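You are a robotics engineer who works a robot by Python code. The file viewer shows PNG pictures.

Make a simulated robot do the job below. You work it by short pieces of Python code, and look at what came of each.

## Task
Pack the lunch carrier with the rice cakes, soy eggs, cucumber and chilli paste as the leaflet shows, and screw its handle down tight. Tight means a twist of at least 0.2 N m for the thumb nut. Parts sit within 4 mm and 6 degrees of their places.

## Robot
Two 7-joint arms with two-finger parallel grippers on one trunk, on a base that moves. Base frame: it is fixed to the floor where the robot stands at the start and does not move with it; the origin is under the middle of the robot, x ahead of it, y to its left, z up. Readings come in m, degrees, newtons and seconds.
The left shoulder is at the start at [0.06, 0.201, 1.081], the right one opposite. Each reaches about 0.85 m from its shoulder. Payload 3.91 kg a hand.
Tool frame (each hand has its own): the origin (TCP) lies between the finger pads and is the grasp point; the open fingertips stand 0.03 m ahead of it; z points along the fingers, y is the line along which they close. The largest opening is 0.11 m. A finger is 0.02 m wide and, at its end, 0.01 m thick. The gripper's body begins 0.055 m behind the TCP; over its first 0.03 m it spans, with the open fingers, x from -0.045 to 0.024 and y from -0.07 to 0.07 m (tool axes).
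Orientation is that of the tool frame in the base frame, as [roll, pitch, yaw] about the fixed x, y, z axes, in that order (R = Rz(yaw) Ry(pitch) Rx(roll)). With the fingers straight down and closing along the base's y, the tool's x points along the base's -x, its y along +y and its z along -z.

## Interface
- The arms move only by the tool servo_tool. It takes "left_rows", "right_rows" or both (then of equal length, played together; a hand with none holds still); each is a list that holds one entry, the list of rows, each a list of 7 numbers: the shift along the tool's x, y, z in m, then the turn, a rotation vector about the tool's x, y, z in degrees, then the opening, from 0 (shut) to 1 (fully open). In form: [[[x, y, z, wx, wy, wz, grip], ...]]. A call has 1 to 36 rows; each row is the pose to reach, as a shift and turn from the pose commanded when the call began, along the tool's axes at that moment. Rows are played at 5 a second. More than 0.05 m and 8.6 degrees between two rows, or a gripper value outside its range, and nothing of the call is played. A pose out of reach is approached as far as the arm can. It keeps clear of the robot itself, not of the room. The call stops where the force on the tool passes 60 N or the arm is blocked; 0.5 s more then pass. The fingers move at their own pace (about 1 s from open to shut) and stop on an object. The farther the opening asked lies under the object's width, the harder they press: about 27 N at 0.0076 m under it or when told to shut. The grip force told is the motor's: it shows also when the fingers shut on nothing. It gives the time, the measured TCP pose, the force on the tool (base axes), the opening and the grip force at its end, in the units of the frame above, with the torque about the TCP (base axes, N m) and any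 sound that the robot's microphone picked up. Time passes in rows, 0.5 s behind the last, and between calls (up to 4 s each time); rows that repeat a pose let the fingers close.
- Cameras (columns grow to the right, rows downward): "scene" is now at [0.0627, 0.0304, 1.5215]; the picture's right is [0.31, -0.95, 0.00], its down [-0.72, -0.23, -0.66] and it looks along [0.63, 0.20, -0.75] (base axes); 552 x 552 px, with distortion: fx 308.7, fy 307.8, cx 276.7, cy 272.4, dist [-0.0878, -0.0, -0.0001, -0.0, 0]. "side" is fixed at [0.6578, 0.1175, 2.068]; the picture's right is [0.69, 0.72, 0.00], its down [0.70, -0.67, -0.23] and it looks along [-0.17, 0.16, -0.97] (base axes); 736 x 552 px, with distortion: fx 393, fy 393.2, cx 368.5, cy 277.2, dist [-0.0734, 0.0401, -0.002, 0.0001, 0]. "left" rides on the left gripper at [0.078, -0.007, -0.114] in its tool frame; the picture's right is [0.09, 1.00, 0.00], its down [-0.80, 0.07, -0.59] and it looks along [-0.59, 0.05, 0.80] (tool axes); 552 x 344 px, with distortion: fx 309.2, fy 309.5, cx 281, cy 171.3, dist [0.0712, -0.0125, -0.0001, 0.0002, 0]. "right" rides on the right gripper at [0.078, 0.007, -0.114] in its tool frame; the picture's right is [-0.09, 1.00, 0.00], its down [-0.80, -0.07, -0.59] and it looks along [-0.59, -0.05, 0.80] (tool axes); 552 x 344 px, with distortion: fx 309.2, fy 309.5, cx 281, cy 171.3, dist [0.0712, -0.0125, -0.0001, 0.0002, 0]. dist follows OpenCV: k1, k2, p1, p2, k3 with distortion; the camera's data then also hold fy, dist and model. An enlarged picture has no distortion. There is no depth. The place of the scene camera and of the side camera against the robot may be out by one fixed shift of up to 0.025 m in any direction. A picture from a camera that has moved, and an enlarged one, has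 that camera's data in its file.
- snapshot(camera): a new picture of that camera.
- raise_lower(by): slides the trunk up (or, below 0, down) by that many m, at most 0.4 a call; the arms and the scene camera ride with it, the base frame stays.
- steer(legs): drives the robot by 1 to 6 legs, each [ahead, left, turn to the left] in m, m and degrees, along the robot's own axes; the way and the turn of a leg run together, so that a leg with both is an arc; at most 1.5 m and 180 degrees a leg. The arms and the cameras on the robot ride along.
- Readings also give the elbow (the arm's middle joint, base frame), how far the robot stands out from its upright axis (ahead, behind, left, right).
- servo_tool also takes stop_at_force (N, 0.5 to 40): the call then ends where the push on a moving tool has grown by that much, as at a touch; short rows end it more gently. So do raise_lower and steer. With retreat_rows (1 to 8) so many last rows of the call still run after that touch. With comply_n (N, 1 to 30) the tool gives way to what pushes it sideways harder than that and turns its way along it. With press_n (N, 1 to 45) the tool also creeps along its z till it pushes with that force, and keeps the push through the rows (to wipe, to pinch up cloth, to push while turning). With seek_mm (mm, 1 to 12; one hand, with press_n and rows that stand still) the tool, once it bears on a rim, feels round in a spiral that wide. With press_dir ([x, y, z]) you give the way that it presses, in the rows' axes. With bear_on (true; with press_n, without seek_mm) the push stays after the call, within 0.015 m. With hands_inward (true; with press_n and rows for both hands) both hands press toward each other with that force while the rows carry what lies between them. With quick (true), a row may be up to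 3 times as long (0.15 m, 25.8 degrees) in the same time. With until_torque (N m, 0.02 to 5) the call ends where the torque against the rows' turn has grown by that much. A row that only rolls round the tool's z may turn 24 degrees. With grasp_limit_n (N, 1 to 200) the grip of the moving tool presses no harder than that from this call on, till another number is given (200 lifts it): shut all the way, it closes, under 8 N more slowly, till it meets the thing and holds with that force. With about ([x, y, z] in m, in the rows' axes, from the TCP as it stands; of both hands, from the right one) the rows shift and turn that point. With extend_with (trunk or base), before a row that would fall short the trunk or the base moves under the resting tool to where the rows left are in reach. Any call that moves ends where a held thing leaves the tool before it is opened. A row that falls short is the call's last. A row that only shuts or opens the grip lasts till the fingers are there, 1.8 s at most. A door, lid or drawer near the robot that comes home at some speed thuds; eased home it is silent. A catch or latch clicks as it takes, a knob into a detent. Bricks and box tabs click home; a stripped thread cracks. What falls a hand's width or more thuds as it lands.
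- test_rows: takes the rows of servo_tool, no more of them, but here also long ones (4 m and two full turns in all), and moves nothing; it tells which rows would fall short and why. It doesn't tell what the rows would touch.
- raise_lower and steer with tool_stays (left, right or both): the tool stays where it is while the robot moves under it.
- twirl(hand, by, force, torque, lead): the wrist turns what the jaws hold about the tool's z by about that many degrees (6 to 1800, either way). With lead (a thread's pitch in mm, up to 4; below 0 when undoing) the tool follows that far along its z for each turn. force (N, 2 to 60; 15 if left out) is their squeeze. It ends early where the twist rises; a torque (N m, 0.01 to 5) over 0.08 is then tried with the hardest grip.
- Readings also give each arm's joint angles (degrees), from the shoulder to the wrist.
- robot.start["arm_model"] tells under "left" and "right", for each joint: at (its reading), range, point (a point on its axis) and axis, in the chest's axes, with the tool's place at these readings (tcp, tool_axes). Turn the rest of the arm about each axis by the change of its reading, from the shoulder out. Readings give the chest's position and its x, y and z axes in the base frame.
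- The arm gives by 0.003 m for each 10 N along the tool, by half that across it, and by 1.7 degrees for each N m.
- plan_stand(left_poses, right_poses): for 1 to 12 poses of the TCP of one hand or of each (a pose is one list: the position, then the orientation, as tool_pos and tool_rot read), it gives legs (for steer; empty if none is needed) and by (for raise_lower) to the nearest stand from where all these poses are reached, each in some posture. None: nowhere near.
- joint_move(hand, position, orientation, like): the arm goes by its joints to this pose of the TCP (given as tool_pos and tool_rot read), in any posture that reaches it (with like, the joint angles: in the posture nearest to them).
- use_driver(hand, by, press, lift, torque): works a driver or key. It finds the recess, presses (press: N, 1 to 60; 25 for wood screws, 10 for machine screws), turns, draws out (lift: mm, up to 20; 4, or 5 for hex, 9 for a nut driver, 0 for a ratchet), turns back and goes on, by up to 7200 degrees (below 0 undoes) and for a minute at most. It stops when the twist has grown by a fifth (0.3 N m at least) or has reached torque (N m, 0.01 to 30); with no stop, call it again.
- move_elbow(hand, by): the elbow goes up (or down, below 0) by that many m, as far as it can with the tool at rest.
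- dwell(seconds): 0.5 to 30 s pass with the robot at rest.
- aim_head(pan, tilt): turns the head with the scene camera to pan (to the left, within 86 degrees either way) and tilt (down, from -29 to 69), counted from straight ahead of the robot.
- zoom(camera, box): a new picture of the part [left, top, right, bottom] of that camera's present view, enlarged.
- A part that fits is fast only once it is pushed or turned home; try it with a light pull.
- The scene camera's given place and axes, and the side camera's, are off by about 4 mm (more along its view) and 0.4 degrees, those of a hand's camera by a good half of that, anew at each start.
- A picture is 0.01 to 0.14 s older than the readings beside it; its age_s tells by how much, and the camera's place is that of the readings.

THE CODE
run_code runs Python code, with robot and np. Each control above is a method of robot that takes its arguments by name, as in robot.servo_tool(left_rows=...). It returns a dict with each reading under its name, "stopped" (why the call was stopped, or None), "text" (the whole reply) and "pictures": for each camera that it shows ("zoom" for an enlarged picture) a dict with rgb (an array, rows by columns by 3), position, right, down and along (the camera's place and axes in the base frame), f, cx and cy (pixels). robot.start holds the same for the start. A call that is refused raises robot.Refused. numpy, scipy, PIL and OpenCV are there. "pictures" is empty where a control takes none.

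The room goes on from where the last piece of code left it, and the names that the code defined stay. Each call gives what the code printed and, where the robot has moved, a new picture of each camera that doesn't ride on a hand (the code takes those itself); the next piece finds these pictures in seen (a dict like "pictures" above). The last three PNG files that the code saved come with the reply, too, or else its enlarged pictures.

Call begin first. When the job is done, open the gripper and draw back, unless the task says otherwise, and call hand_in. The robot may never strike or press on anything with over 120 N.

Request:
begin()

```text
The code runs in /workdir/runs/start0.
time_s: 0.0
left_tool_pos: [0.3453, 0.3334, 1.1942]
left_tool_rot: [179.9, -0.1, -179.9]
left_force: [-0.3, -0.4, 0.7]
left_torque: [0.0, 0.03, -0.01]
left_finger_gap: 0.1101
left_grasp_force: 0.1
left_joint angles: [1.1, -4.7, -1.5, 93.3, -20.2, 90.5, -3.0]
left_elbow: [0.0307, 0.3168, 1.3966]
right_tool_pos: [0.3768, -0.0114, 1.1145]
right_tool_rot: [-180.0, -0.2, 179.9]
right_force: [0.4, 0.7, 0.1]
right_torque: [0.0, 0.01, -0.01]
right_finger_gap: 0.1101
right_grasp_force: 0.1
right_joint angles: [-32.9, 23.8, 8.7, 95.0, -19.0, 75.8, 48.4]
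right_elbow: [0.1745, -0.2383, 1.3967]
trunk travel left (down, up): [-0.525, 0.065]
robot x, y, heading: [0.001, -0.0007, -0.1]
stands out: [0.43, 0.287, 0.403, 0.305]
chest position: [0.0007, 0.0012, 1.0805]
chest axes: [[1.0, 0.0, -0.0012], [0.0, 1.0, -0.0007], [0.0012, 0.0007, 1.0]]
head pan, tilt: [17.9, 48.7]
at 0 s; pictures: scene, side
```

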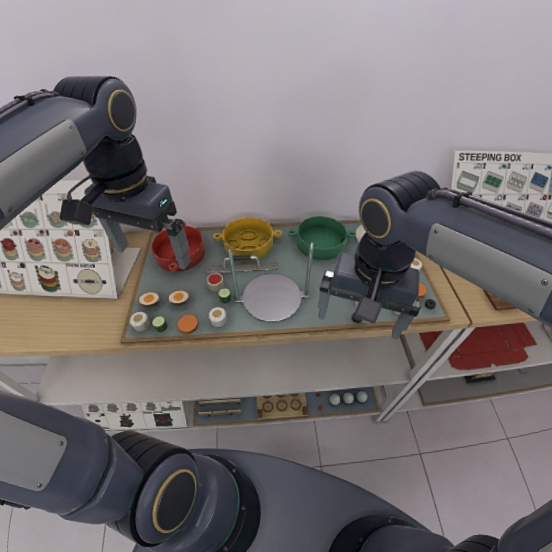

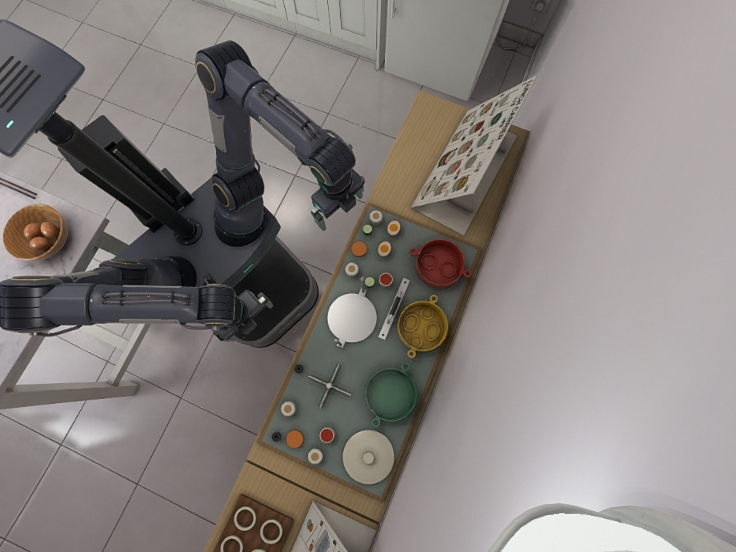

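```python
import numpy as np, cv2
from PIL import Image
print(robot.start.keys())
print(robot.start["arm_model"])
for k,v in robot.start['pictures'].items():
    print(k,{a:b for a,b in v.items() if a!='rgb'})
z1=robot.zoom(camera='side',box=[400,60,560,220])
z2=robot.zoom(camera='side',box=[320,190,500,370])
z3=robot.zoom(camera='side',box=[250,330,430,510])
print(z1['text'])
```

```text
dict_keys(['stopped', 'text', 'time_s', 'left_tool_pos', 'left_tool_rot', 'left_force', 'left_torque', 'left_finger_gap', 'left_grasp_force', 'left_joint angles', 'left_elbow', 'right_tool_pos', 'right_tool_rot', 'right_force', 'right_torque', 'right_finger_gap', 'right_grasp_force', 'right_joint angles', 'right_elbow', 'trunk travel left (down, up)', 'robot x, y, heading', 'stands out', 'chest position', 'chest axes', 'head pan, tilt', 'pictures', 'arm_model'])
{'left': {'at': [1.14, -4.73, -1.49, 93.27, -20.15, 90.46, -2.96], 'range': [[-129.0, 129.0], [-84.0, 118.0], [-147.0, 147.0], [2.0, 152.0], [-164.0, 164.0], [-115.0, 115.0], [-172.0, 172.0]], 'point': [[0.0589, 0.1456, -0.1508], [0.0587, 0.2007, 0.0004], [0.0502, 0.2351, 0.0954], [0.0304, 0.3155, 0.3171], [0.1301, 0.3206, 0.318], [0.342, 0.3316, 0.3201], [0.3421, 0.3316, 0.2501]], 'axis': [[-0.0011, 0.3423, 0.9396], [-0.0194, 0.9394, -0.3422], [0.0836, -0.3396, -0.9369], [-0.0453, 0.9379, -0.344], [-0.9986, -0.0517, -0.0095], [-0.0517, 0.9987, 0.0006], [-0.0014, -0.0006, 1.0]], 'slides': [False, False, False, False, False, False, False], 'tcp': [0.3423, 0.3317, 0.115], 'tool_axes': [[-1.0, 0.0, -0.0014], [0.0, 1.0, 0.0006], [0.0014, 0.0006, -1.0]]}, 'right': {'at': [-32.94, 23.84, 8.72, 95.05, -19.02, 75.83, 48.38], 'range': [[-129.0, 129.0], [-84.0, 118.0], [-147.0, 147.0], [2.0, 152.0], [-164.0, 164.0], [-115.0, 115.0], [-172.0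, 172.0]], 'point': [[0.0589, -0.1468, -0.151], [0.0587, -0.2021, 0.0002], [0.093, -0.2131, 0.095], [0.1729, -0.2386, 0.3162], [0.2373, -0.1662, 0.2919], [0.3739, -0.0123, 0.2402], [0.374, -0.0123, 0.1702]], 'axis': [[0.0011, 0.3435, -0.9392], [-0.5442, 0.7881, 0.2876], [0.338, -0.1078, 0.935], [-0.6543, 0.6872, 0.3158], [0.6442, 0.7251, -0.2434], [-0.7477, 0.6641, -0.0003], [0.0012, 0.0009, -1.0]], 'slides': [False, False, False, False, False, False, False], 'tcp': [0.3742, -0.0121, 0.0352], 'tool_axes': [[-1.0, -0.0001, -0.0012], [-0.0001, 1.0, 0.0009], [0.0012, 0.0009, -1.0]]}}
scene {'position': array([0.0627, 0.0304, 1.5215]), 'right': array([ 3.080e-01, -9.514e-01,  3.000e-04]), 'down': array([-0.7154, -0.2318, -0.6591]), 'along': array([ 0.6271,  0.2028, -0.752 ]), 'f': 308.7, 'cx': 276.7, 'cy': 272.4, 'fy': 307.8, 'dist': array([-0.0878, -0.    , -0.0001, -0.    ,  0.    ]), 'model': 'radial', 'age_s': 0.045}
right {'position': array([ 0.3001, -0.0037,  1.2292]), 'right': array([8.660e-02, 9.962e-01, 5.000e-04]), 'down': array([ 0.8013, -0.07  ,  0.594 ]), 'along': array([ 0.5919, -0.0511, -0.8044]), 'f': 309.2, 'cx': 281.0, 'cy': 171.3, 'fy': 309.5, 'dist': array([ 0.0712, -0.0125, -0.0001,  0.0002,  0.    ]), 'model': 'radial', 'age_s': 0.033}
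left {'position': array([0.2683, 0.3275, 1.3079]), 'right': array([-8.780e-02,  9.961e-01,  3.000e-04]), 'down': array([0.8013, 0.0705, 0.5941]), 'along': array([ 0.5918,  0.0524, -0.8044]), 'f': 309.2, 'cx': 281.0, 'cy': 171.3, 'fy': 309.5, 'dist': array([ 0.0712, -0.0125, -0.0001,  0.0002,  0.    ]), 'model': 'radial', 'age_s': 0.041}
side {'position': array([0.6578, 0.1175, 2.068 ]), 'right': array([0.6903, 0.7236, 0.    ]), 'down': array([ 0.7033, -0.6709, -0.235 ]), 'along': array([-0.17  ,  0.1622, -0.972 ]), 'f': 393.0, 'cx': 368.5, 'cy': 277.2, 'fy': 393.2, 'dist': array([-0.0734,  0.0401, -0.002 ,  0.0001,  0.    ]), 'model': 'radial', 'age_s': 0.077}
3.33 times; it has an f, cx and cy of its own
at 0 s; pictures: 002_zoom.png, 003_zoom.png, 004_zoom.png
```

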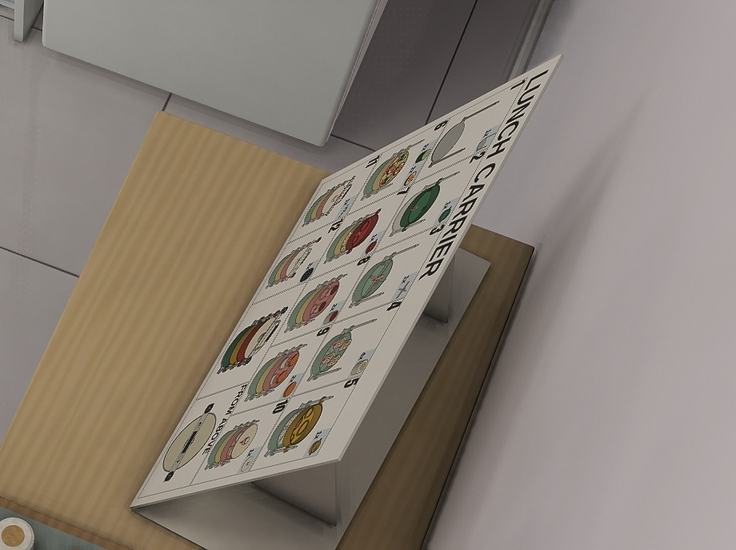

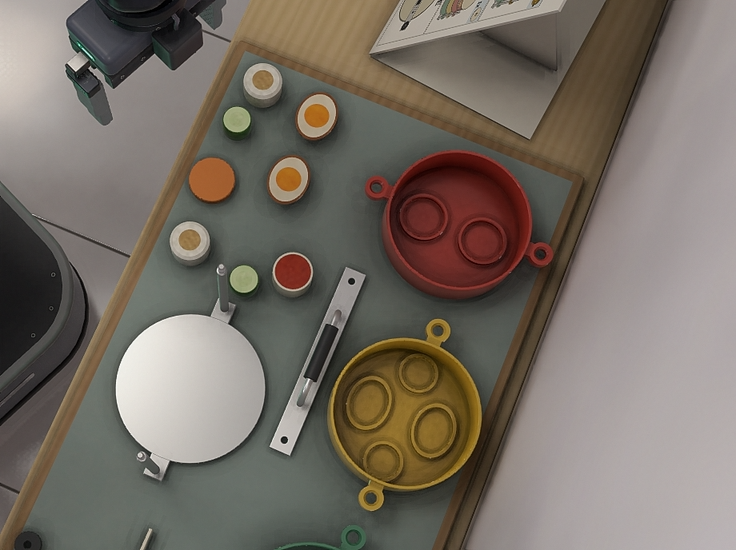

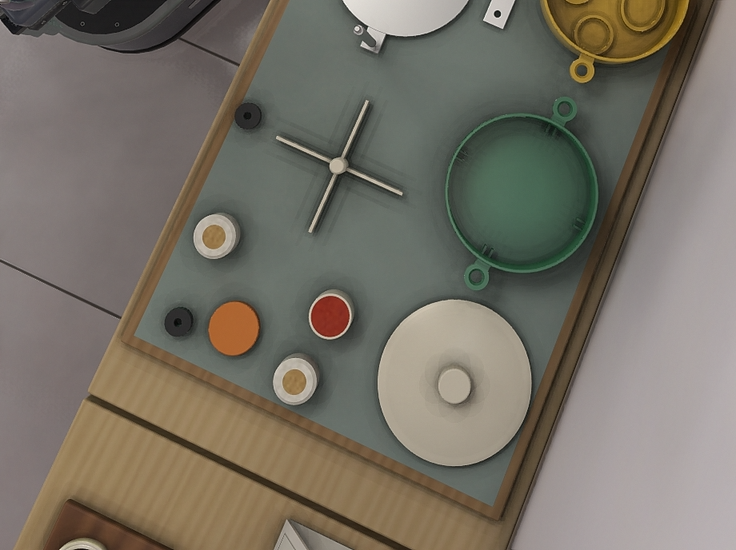

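```python
import os
def save(name,img,scale=1):
    im=Image.fromarray(np.asarray(img).astype(np.uint8))
    if scale!=1: im=im.resize((int(im.width*scale),int(im.height*scale)),Image.LANCZOS)
    im.save(name)
l=robot.snapshot(camera='left'); r=robot.snapshot(camera='right')
save('l.png',l['pictures']['left']['rgb'],2); save('r.png',r['pictures']['right']['rgb'],2)
z=robot.zoom(camera='scene',box=[0,170,140,310]); save('z.png',z['pictures']['zoom']['rgb'],1.5)
print(l['text'])
```

```text
taken
at 0 s; pictures: l.png, r.png, z.png
```

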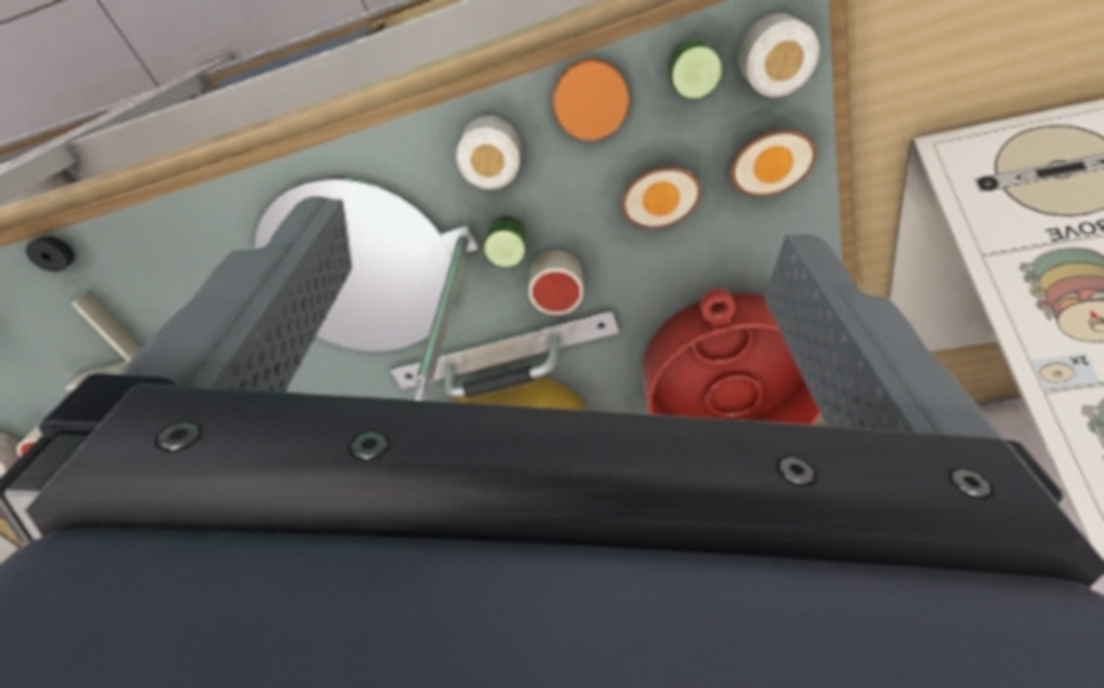

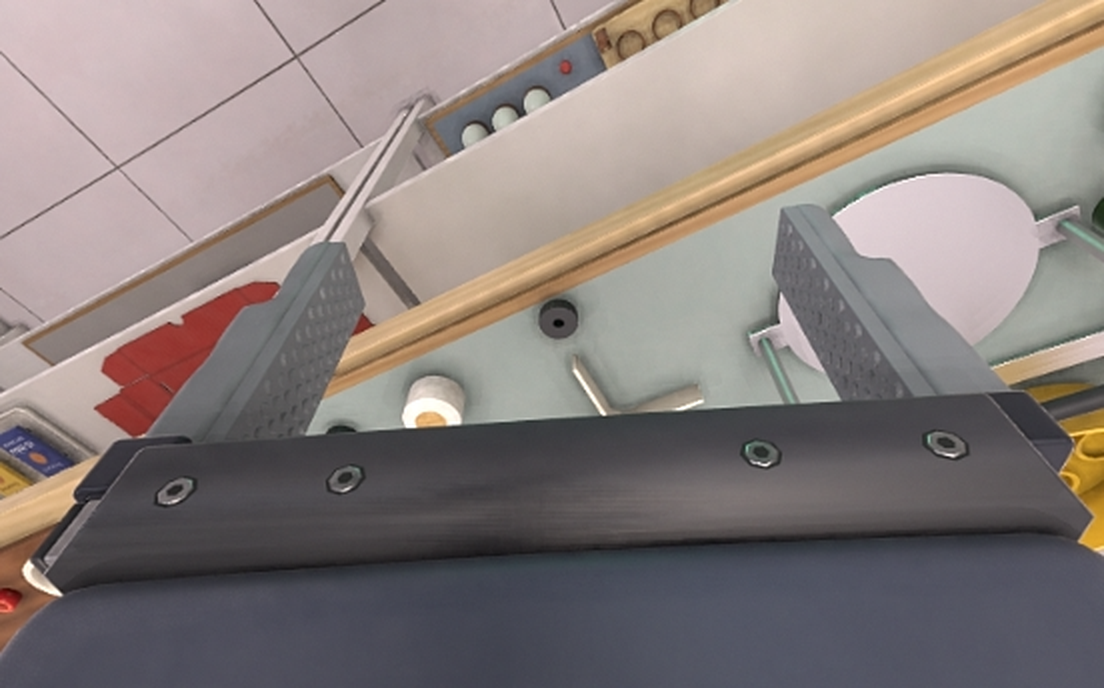

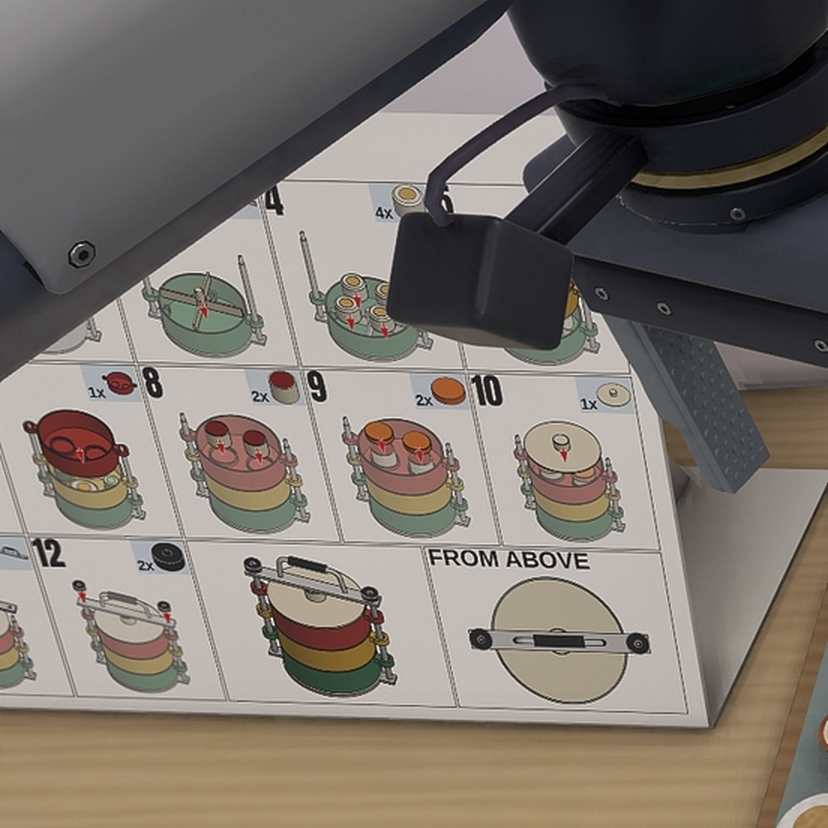

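```python
from scipy.spatial.transform import Rotation as Rot
from scipy.optimize import least_squares
np.set_printoptions(precision=4,suppress=True,linewidth=160)
def Kd(c):
    K=np.array([[c['f'],0,c['cx']],[0,c.get('fy',c['f']),c['cy']],[0,0,1.]])
    d=np.array(c['dist'],float) if c.get('dist') is not None else np.zeros(5)
    return K,d
def Rc(c): return np.array([c['right'],c['down'],c['along']],float).T
def ray(c,u,v):
    K,d=Kd(c)
    p=cv2.undistortPointsIter(np.array([[[u,v]]],float),K,d,None,None,(3,50,1e-9))[0,0]
    w=Rc(c)@np.array([p[0],p[1],1.]); return w/np.linalg.norm(w)
def onz(c,u,v,z):
    w=ray(c,u,v); o=np.array(c['position']); return o+w*(z-o[2])/w[2]
def proj(c,P):
    K,d=Kd(c); P=np.atleast_2d(P).astype(float)
    Q=(P-np.array(c['position']))@Rc(c)
    return cv2.projectPoints(Q,np.zeros(3),np.zeros(3),K,d)[0].reshape(-1,2)
def tri(obs):
    A=np.zeros((3,3));b=np.zeros(3)
    for c,u,v in obs:
        w=ray(c,u,v);M=np.eye(3)-np.outer(w,w);A+=M;b+=M@np.array(c['position'])
    P=np.linalg.solve(A,b)
    return P,[float(np.linalg.norm(np.cross(P-np.array(c['position']),ray(c,u,v)))) for c,u,v in obs]
S=robot.start['pictures']
Z2=z2['pictures']['zoom'];Z3=z3['pictures']['zoom'];L0=l['pictures']['left'];R0=r['pictures']['right']
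print({a:b for a,b in Z2.items() if a!='rgb'})
print('nut',tri([(Z3,248,116),(R0,558/2,323/2)]))
print('orange',tri([(Z2,212,180),(L0,591/2,100/2),(S['scene'],188,323)]))
print('egg',tri([(Z2,289,179),(L0,661/2,198/2),(S['scene'],178.5,296.5)]))
print('rice',tri([(Z2,190,240),(L0,487/2,160/2),(S['scene'],218,313)]))
print('hole',tri([(Z2,351,282),(L0,601/2,326/2)]))
print('hole',tri([(Z2,284,440),(L0,409/2,377/2)]))
print('rodtop',tri([(Z2,221,267),(S['scene'],230.5,250)]))
print('rodtop',tri([(Z2,141,457),(S['scene'],312,244)]))
```

```text
{'position': array([0.6578, 0.1175, 2.068 ]), 'right': array([0.6903, 0.7236, 0.    ]), 'down': array([ 0.7033, -0.6709, -0.235 ]), 'along': array([-0.17  ,  0.1622, -0.972 ]), 'f': 1189.0, 'cx': 240.3, 'cy': 265.7, 'age_s': 0.077}
nut (array([ 0.5145, -0.0234,  0.9171]), [0.0013059967694246785, 0.0013059967694247332])
orange (array([0.3709, 0.3536, 0.8974]), [0.0036980723057697907, 0.007329386923763688, 0.005148404956247102])
egg (array([0.4265, 0.4078, 0.9103]), [0.003077291295108524, 0.006616228480630781, 0.005593420726451053])
rice (array([0.4071, 0.2898, 0.919 ]), [0.004131065010090785, 0.007469929099098401, 0.0058285264532692395])
hole (array([0.5436, 0.3813, 0.9075]), [0.0015181938530539276, 0.001518193853053726])
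hole (array([0.611 , 0.2254, 0.9042]), [0.0034961757499918705, 0.0034961757499917647])
rodtop (array([0.4728, 0.2688, 1.065 ]), [0.003274919201815095, 0.003274919201815216])
rodtop (array([0.5444, 0.109 , 1.0643]), [0.0023888024746019014, 0.002388802474601926])
at 0 s; pictures: none, as the robot has not moved
```

```python
st=dict(robot.start)
GR={'left':1.0,'right':1.0}
def upd(r):
    for k,v in r.items():
        if k not in('pictures',): st[k]=v
    return r
def pose(h): return np.array(st[h+'_tool_pos'],float),Rot.from_euler('xyz',st[h+'_tool_rot'],degrees=True)
def Rdown(yaw):  # yaw 0: closing along base y, tool x along -x
    return Rot.from_euler('z',yaw,degrees=True)*Rot.from_matrix(np.diag([-1.,1,-1]))
def mkrows(h,wps,step=0.03,astep=7.0):
    p0,Q0=pose(h); rows=[]; p,Q,g=p0,Q0,GR[h]
    for wp in wps:
        p1=np.array(wp[0],float) if wp[0] is not None else p
        Q1=wp[1] if len(wp)>1 and wp[1] is not None else Q
        g1=wp[2] if len(wp)>2 and wp[2] is not None else g
        rv=(Q.inv()*Q1).as_rotvec()
        n=int(max(1,np.ceil(np.linalg.norm(p1-p)/step),np.ceil(np.degrees(np.linalg.norm(rv))/astep)))
        for i in range(1,n+1):
            t=i/n; pp=p+(p1-p)*t; QQ=Q*Rot.from_rotvec(rv*t)
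            rows.append([*map(float,Q0.inv().apply(pp-p0)),*map(float,(Q0.inv()*QQ).as_rotvec(degrees=True)),float(g1)])
        p,Q,g=p1,Q1,g1
    return rows
def brief(h,r=None):
    r=r or st
    p,Q=pose(h); x=Q.apply([-1,0,0]); z=Q.apply([0,0,1])
    print(h,'p',p,'yaw %.1f'%np.degrees(np.arctan2(x[1],x[0])),'z',np.round(z,3),'F',st[h+'_force'],'T',st[h+'_torque'],'gap',st[h+'_finger_gap'],'gf',st[h+'_grasp_force'],'stop',st.get('stopped'), ('sound '+str(st['sound'])) if r.get('sound') else '')
def go(h,*wps,step=0.03,astep=7.0,hold=0,quiet=False,**kw):
    rows=mkrows(h,wps,step,astep); rows+= [rows[-1]]*hold
    assert len(rows)<=36,len(rows)
    r=upd(robot.servo_tool(**{h+'_rows':[rows]},**kw)); GR[h]=rows[-1][6]
    if not quiet: brief(h,r)
    return r
def test(h,*wps):
    rows=mkrows(h,wps,step=10,astep=170)
    r=robot.test_rows(**{h+'_rows':[rows]}); return r['text']
def snap(c): return robot.snapshot(camera=c)['pictures'][c]
def zoom(c,box): return robot.zoom(camera=c,box=[int(b) for b in box])['pictures']['zoom']
r=go('left',([0.42,0.22,1.27],Rdown(0)))
print(r['text'])
r=upd(robot.aim_head(pan=62,tilt=38))
```

```text
left p [0.4195 0.2217 1.271 ] yaw 0.1 z [-0.002 -0.    -1.   ] F [-0.3, 0.2, 0.3] T [0.01, 0.01, 0.04] gap 0.1101 gf 0.0 stop None 
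time_s: 2.4
left_tool_pos: [0.4195, 0.2217, 1.271]
left_tool_rot: [-180.0, -0.1, -179.9]
left_force: [-0.3, 0.2, 0.3]
left_torque: [0.01, 0.01, 0.04]
left_finger_gap: 0.1101
left_grasp_force: 0.0
left_joint angles: [-11.3, 11.8, 9.3, 69.5, -21.4, 105.1, 16.0]
left_elbow: [0.1292, 0.304, 1.3984]
right_tool_pos: [0.3771, -0.0115, 1.1144]
right_tool_rot: [-179.9, -0.2, 179.9]
right_force: [-0.5, 0.4, 0.1]
right_torque: [-0.02, 0.01, 0.01]
right_finger_gap: 0.1101
right_grasp_force: 0.1
right_joint angles: [-33.0, 23.9, 8.7, 95.0, -19.0, 75.9, 48.4]
right_elbow: [0.1752, -0.2369, 1.3981]
left joints allow a turn about the tool's z of: [190.0, -160.0]
trunk travel left (down, up): [-0.525, 0.065]
robot x, y, heading: [0.001, -0.0007, -0.1]
stands out: [0.466, 0.287, 0.375, 0.305]
chest position: [0.001, 0.001, 1.0805]
chest axes: [[1.0, 0.0, -0.0015], [0.0, 1.0, -0.0005], [0.0015, 0.0005, 1.0]]
head pan, tilt: [17.9, 48.7]
at 4 s; pictures: scene, side
```

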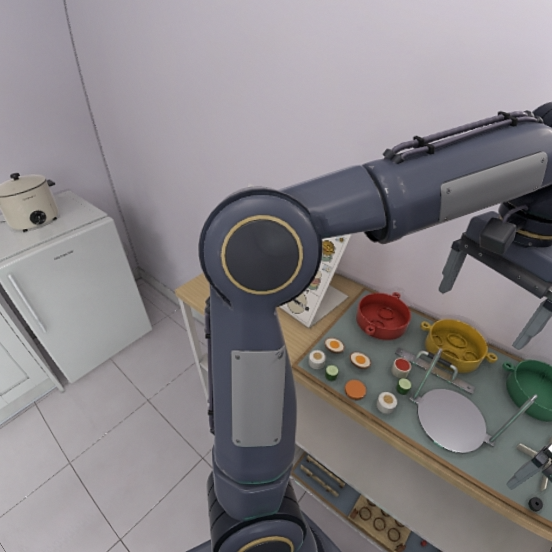

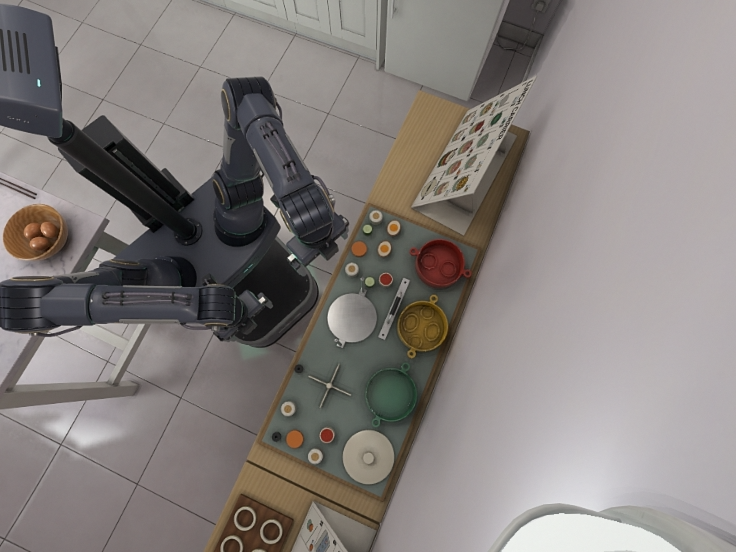

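```python
Z1=z1['pictures']['zoom']
for p in [(131,507),(323,178)]: print(onz(Z1,*p,0.90))
sc=seen['scene']
print(tri([(Z1,340,460),(L0,552,300)]))
for zz in(1.1,1.15,1.2): print(onz(Z1,340,460,zz),onz(Z1,560,55,zz))
Q=Rot.from_euler('z',25,degrees=True)*Rot.from_euler('y',-35,degrees=True)*Rdown(0)
print(Q.apply([0,0,1]))
print(test('left',([0.17,0.59,1.2],Q)))
```

```text
[0.3812 0.571  0.9   ]
[0.2611 0.9704 0.9   ]
(array([0.5251, 0.6172, 1.1341]), [0.007854504848823165, 0.00785450484882309])
[0.5158 0.6435 1.1   ] [0.3877 1.0642 1.1   ]
[0.5231 0.6163 1.15  ] [0.4016 1.0153 1.15  ]
[0.5304 0.5892 1.2   ] [0.4156 0.9664 1.2   ]
[ 0.5198  0.2424 -0.8192]
every row is in reach
at 4 s; pictures: scene, side
```

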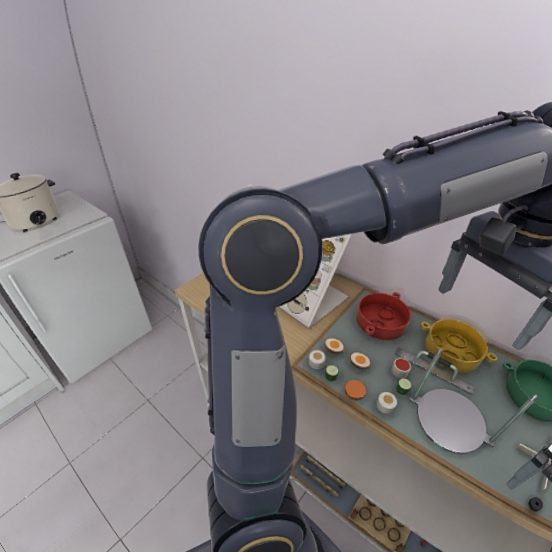

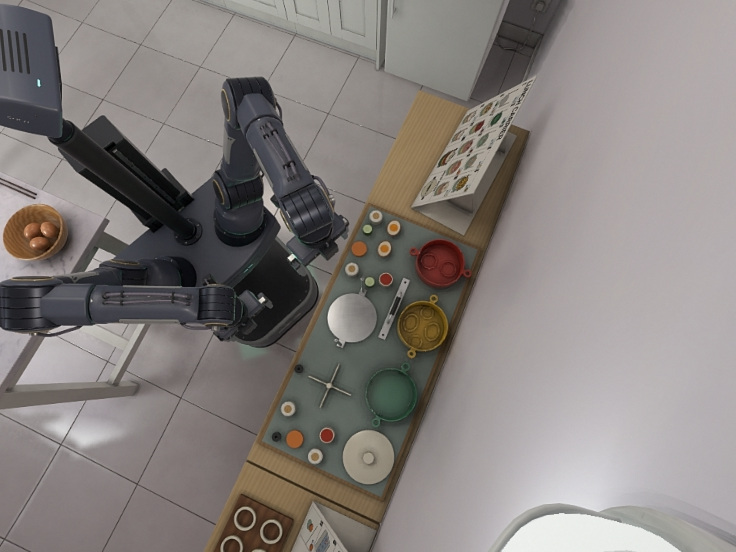

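```python
Q=Rot.from_euler('z',17,degrees=True)*Rot.from_euler('y',-34,degrees=True)*Rdown(0)
print(test('left',([0.25,0.45,1.27],Rdown(10)),([0.13,0.715,1.23],Q)))
r=go('left',([0.25,0.45,1.27],Rdown(10)),([0.13,0.715,1.23],Q))
c=snap('left'); save('l.png',c['rgb'][::-1,::-1],2)
```

```text
every row is in reach
left p [0.1309 0.7153 1.2288] yaw 17.1 z [ 0.535  0.161 -0.829] F [0.1, 0.4, 0.6] T [0.02, -0.05, 0.04] gap 0.1101 gf 0.1 stop None
at 9 s; pictures: scene, side, l.png
```

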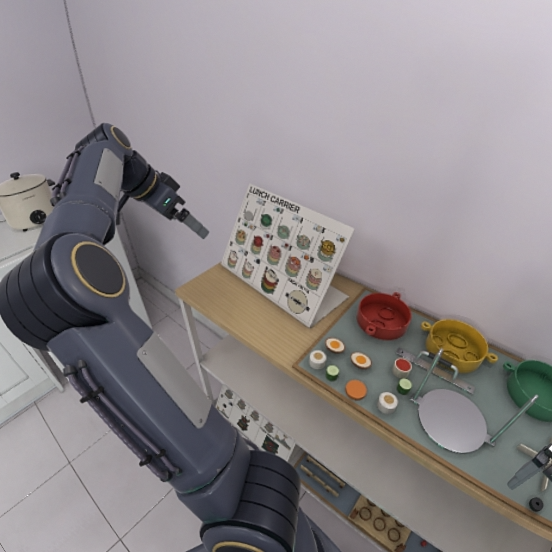

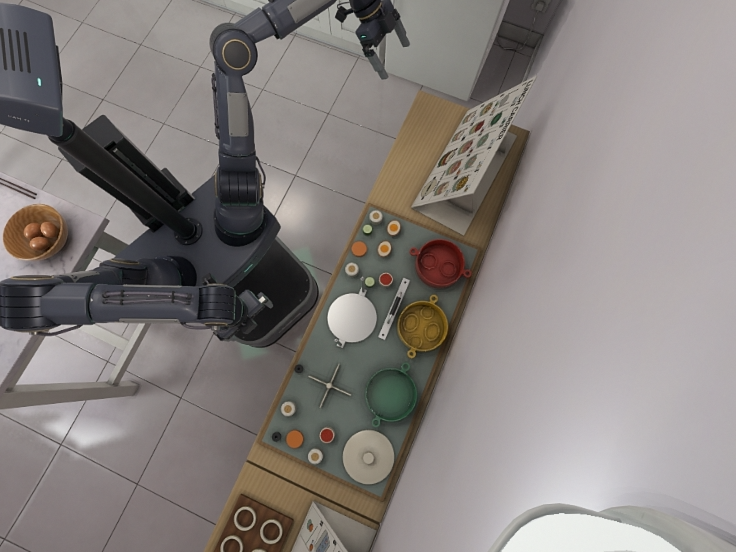

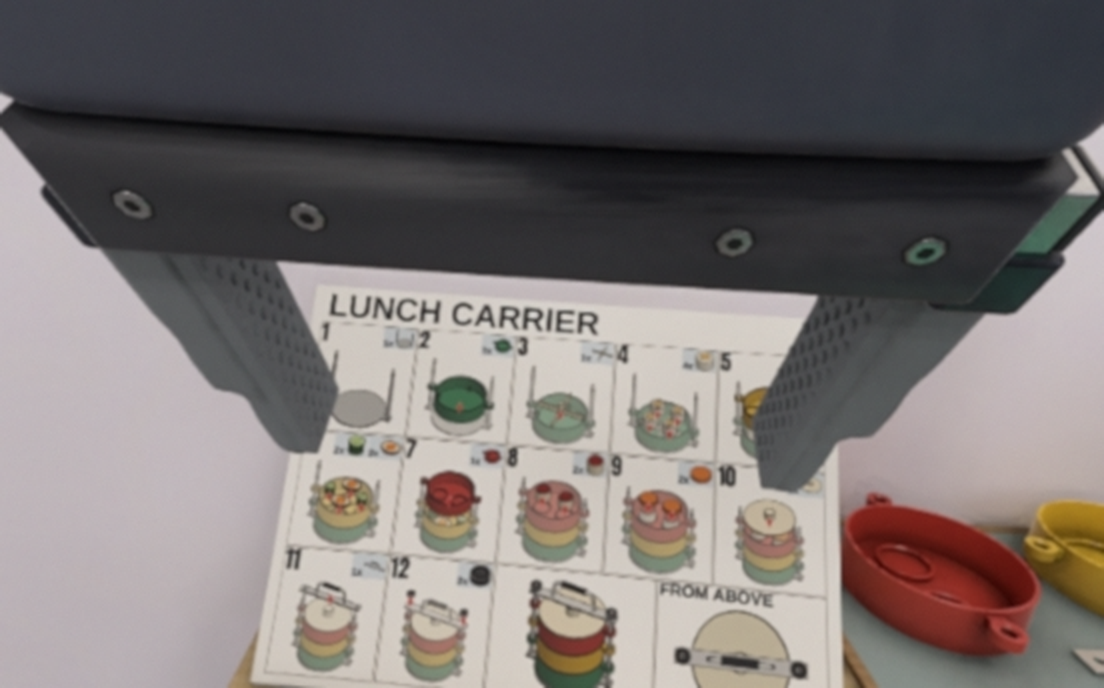

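```python
def lz(box,name,cam='left',s=2):
    # box in the flipped 2x picture
    l_,t_,r_,b_=box
    b=[552-r_/2,344-b_/2,552-l_/2,344-t_/2]
    c=zoom(cam,b); save(name,c['rgb'][::-1,::-1],s); return c
lz([310,320,530,457],'a.png'); lz([510,330,730,467],'b.png'); lz([280,425,500,562],'c.png')
```

```text
at 9 s; pictures: a.png, b.png, c.png
```

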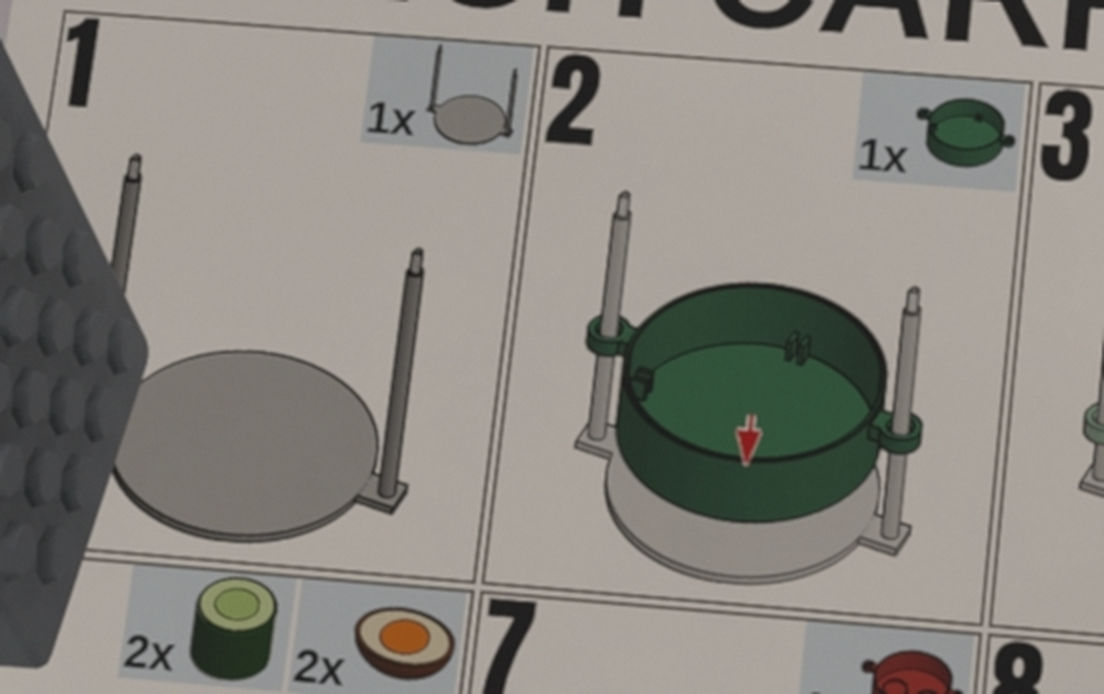

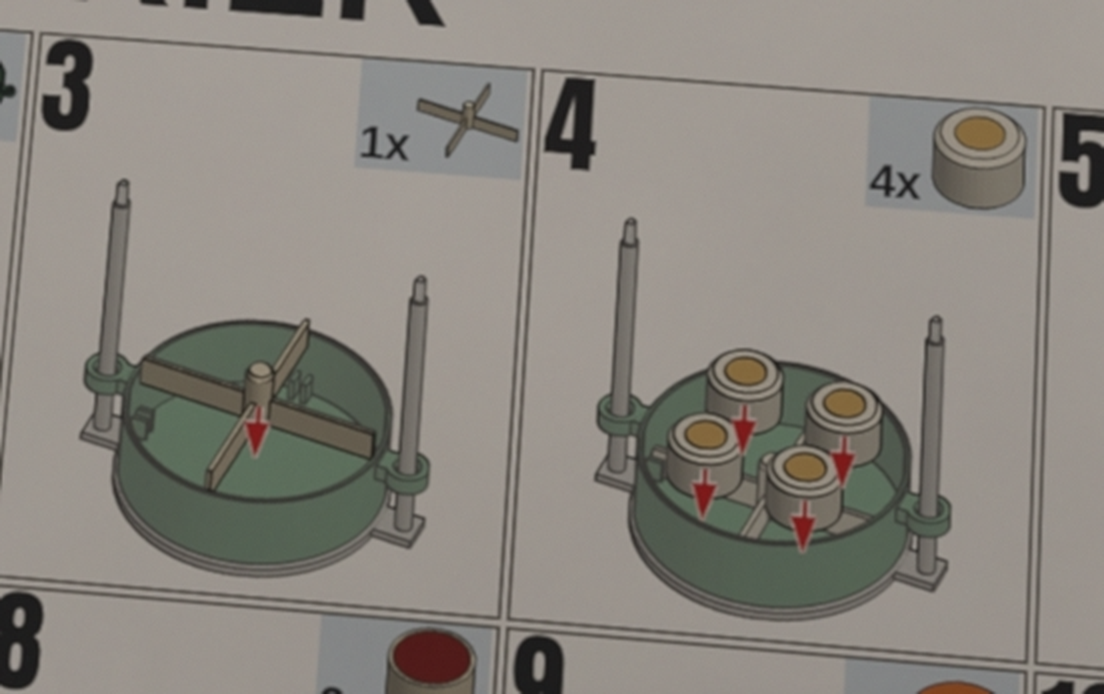

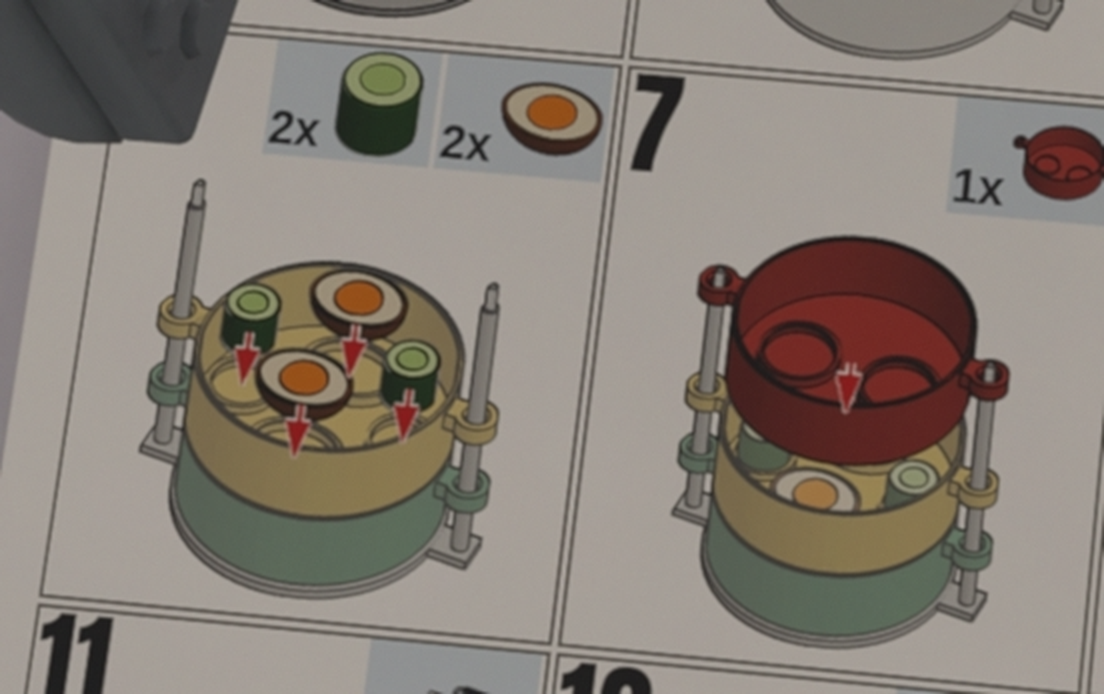

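```python
lz([500,440,720,577],'a.png'); lz([265,545,495,688],'b.png'); c=zoom('scene',[290,215,352,277]); save('c.png',c['rgb'],1.6)
```

```text
at 9 s; pictures: a.png, b.png, c.png
```

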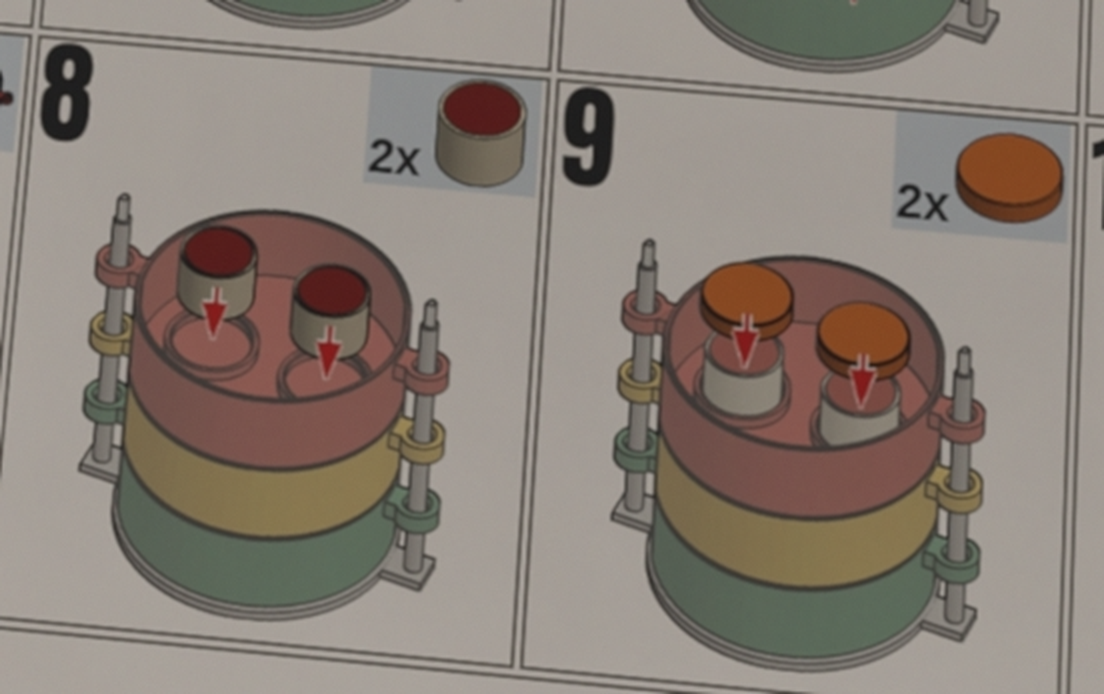

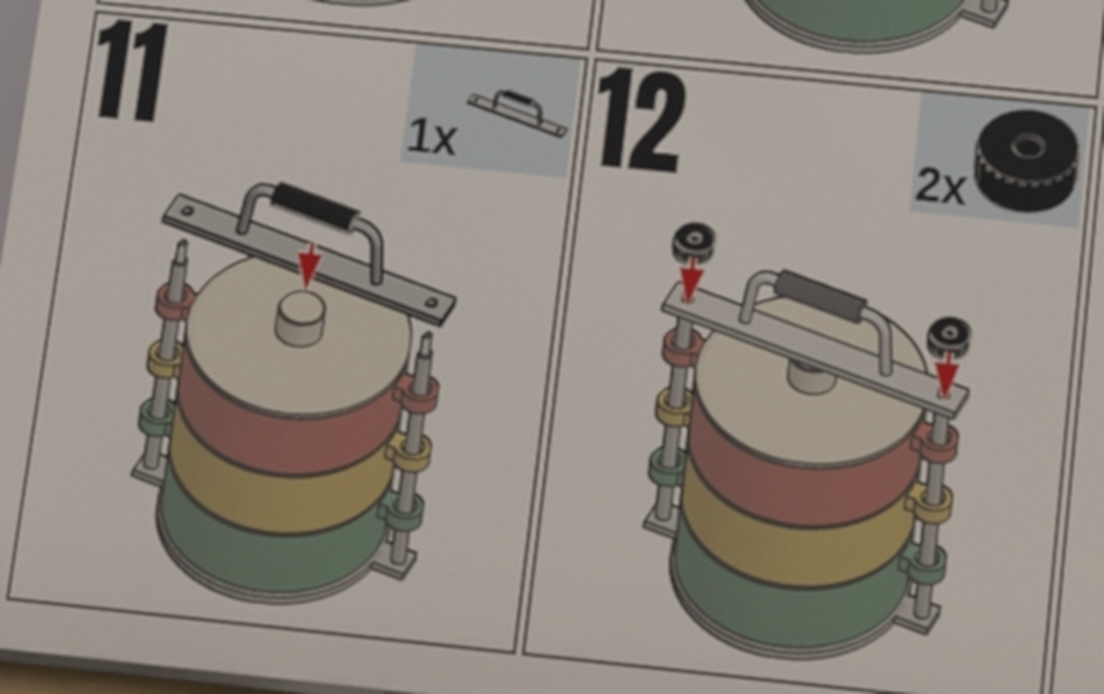

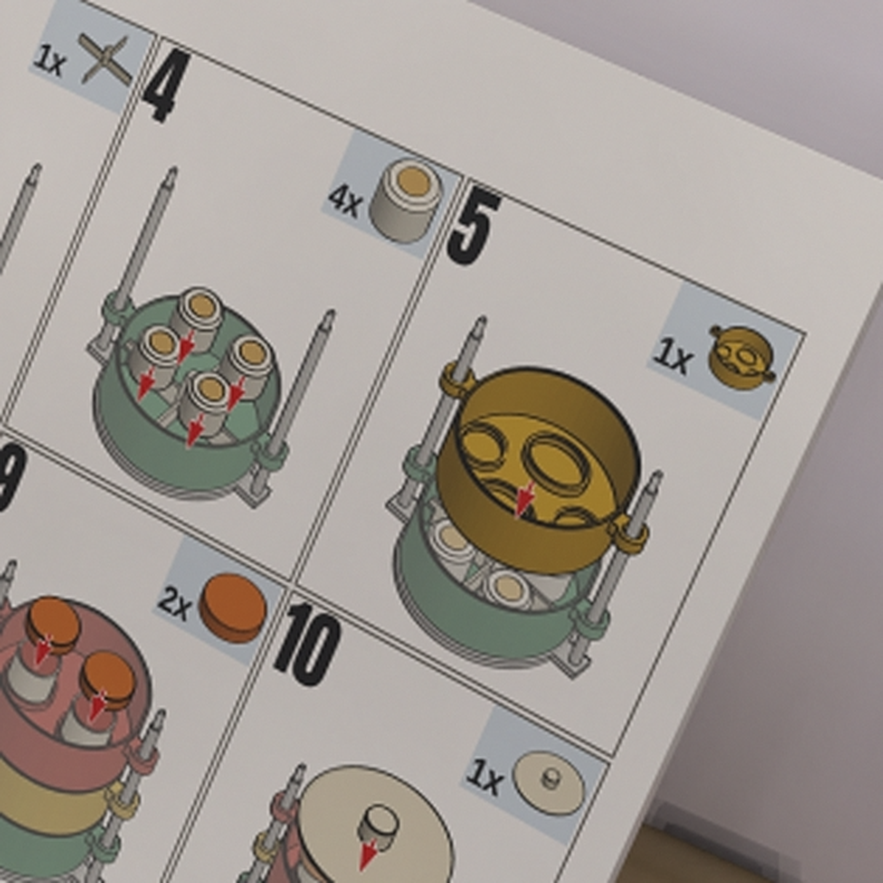

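```python
LF3=lz([505,360,615,450],'a.png'); LF4=lz([612,365,722,460],'b.png'); LF6=lz([295,455,405,550],'c.png')
LFs=zoom('scene',[290,215,335,260])
r=go('left',([0.25,0.45,1.27],Rdown(10)),([0.36,0.40,1.2],Rdown(23)))
r=upd(robot.aim_head(pan=18,tilt=50))
```

```text
left p [0.3587 0.3992 1.1999] yaw 23.2 z [ 0.002 -0.005 -1.   ] F [0.0, 0.5, 0.4] T [0.03, 0.06, 0.01] gap 0.1101 gf 0.1 stop None
at 14 s; pictures: scene, side, a.png, b.png, c.png
```

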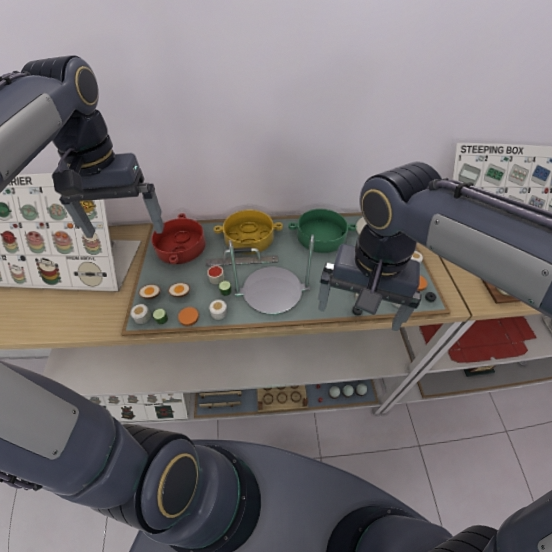

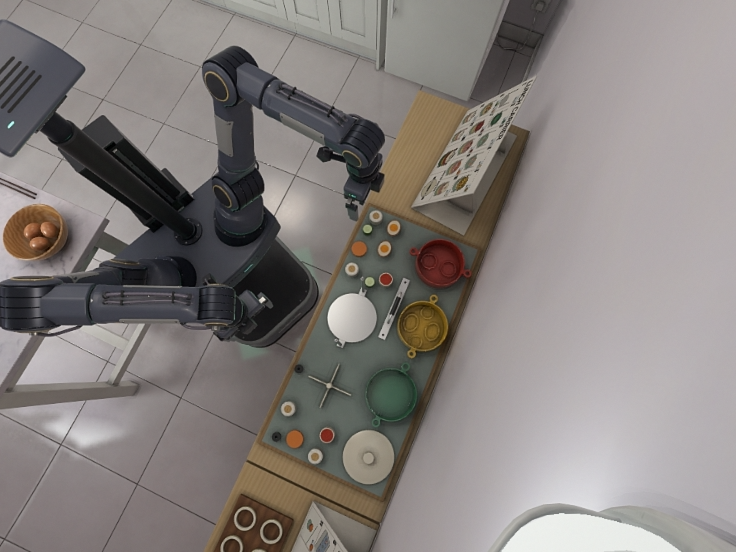

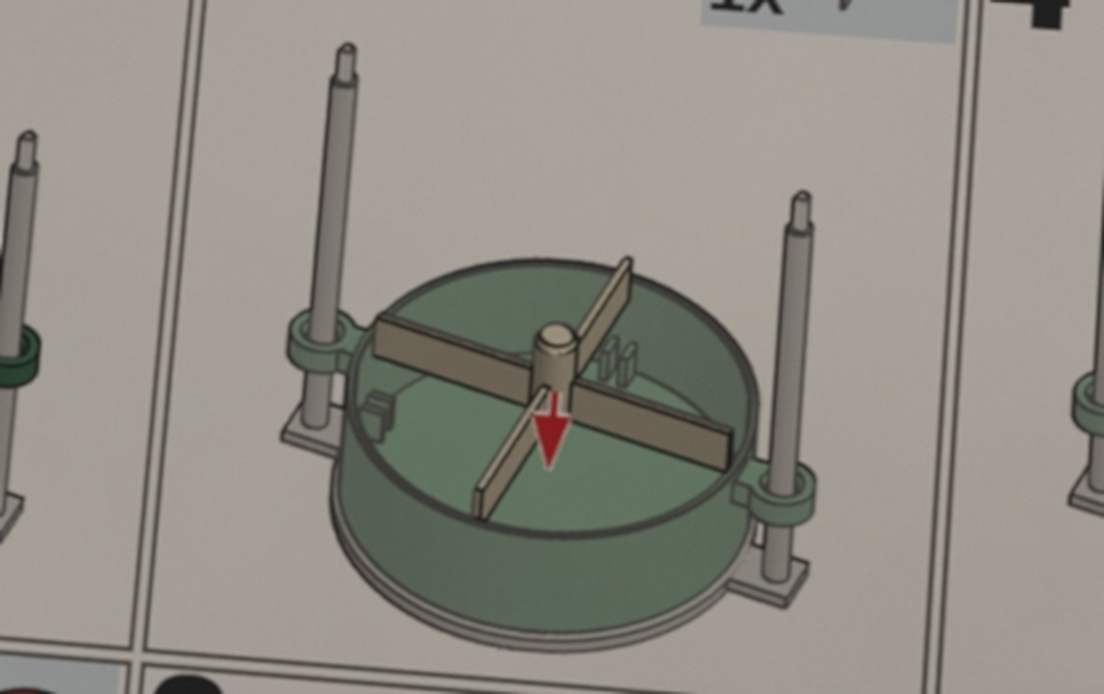

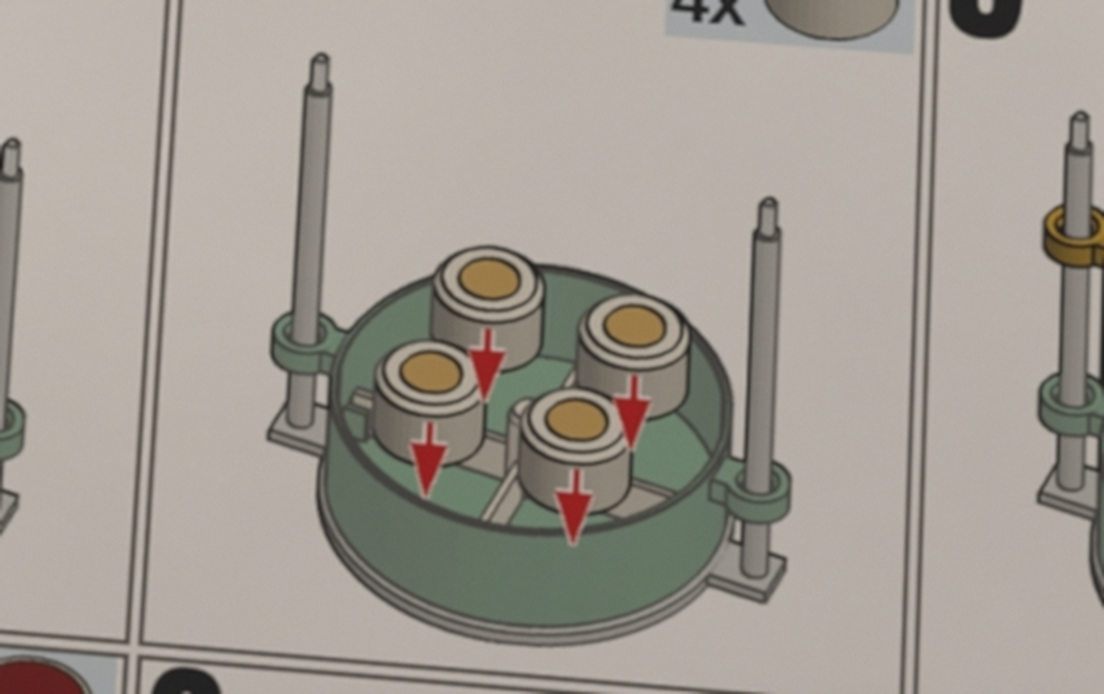

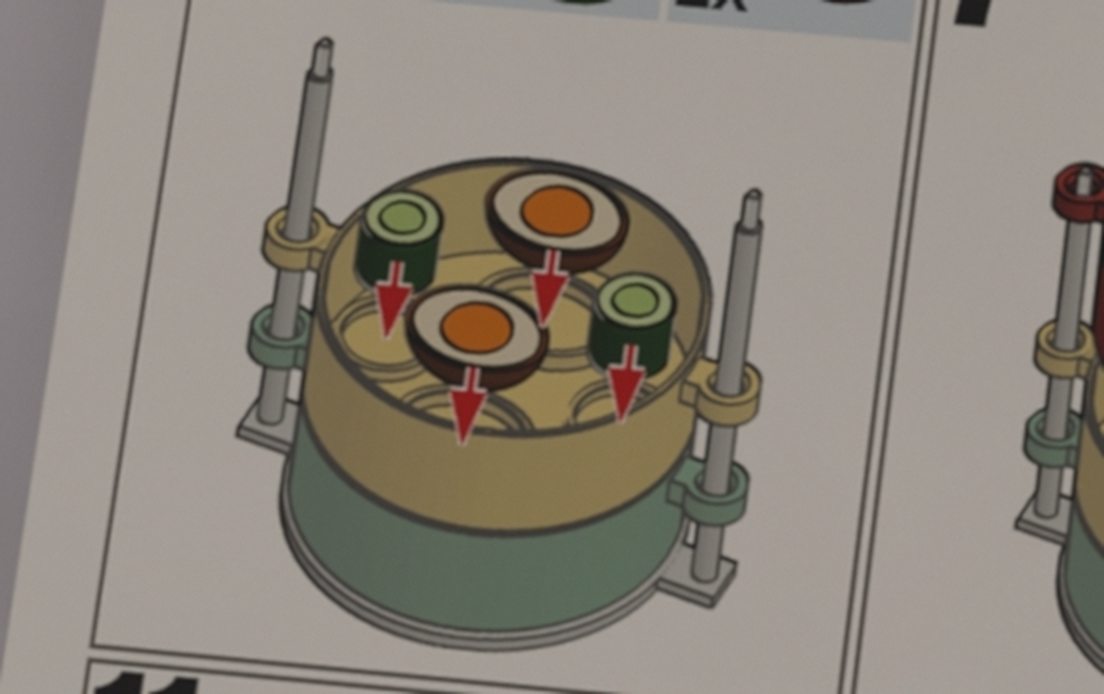

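```python
c=zoom('scene',[300,215,440,355]); save('a.png',c['rgb'],1.6); GZ=c
c=zoom('scene',[40,120,180,260]); save('b.png',c['rgb'],1.6); GZ2=c
c=zoom('scene',[195,205,325,335]); save('c.png',c['rgb'],1.6)
```

```text
at 14 s; pictures: a.png, b.png, c.png
```

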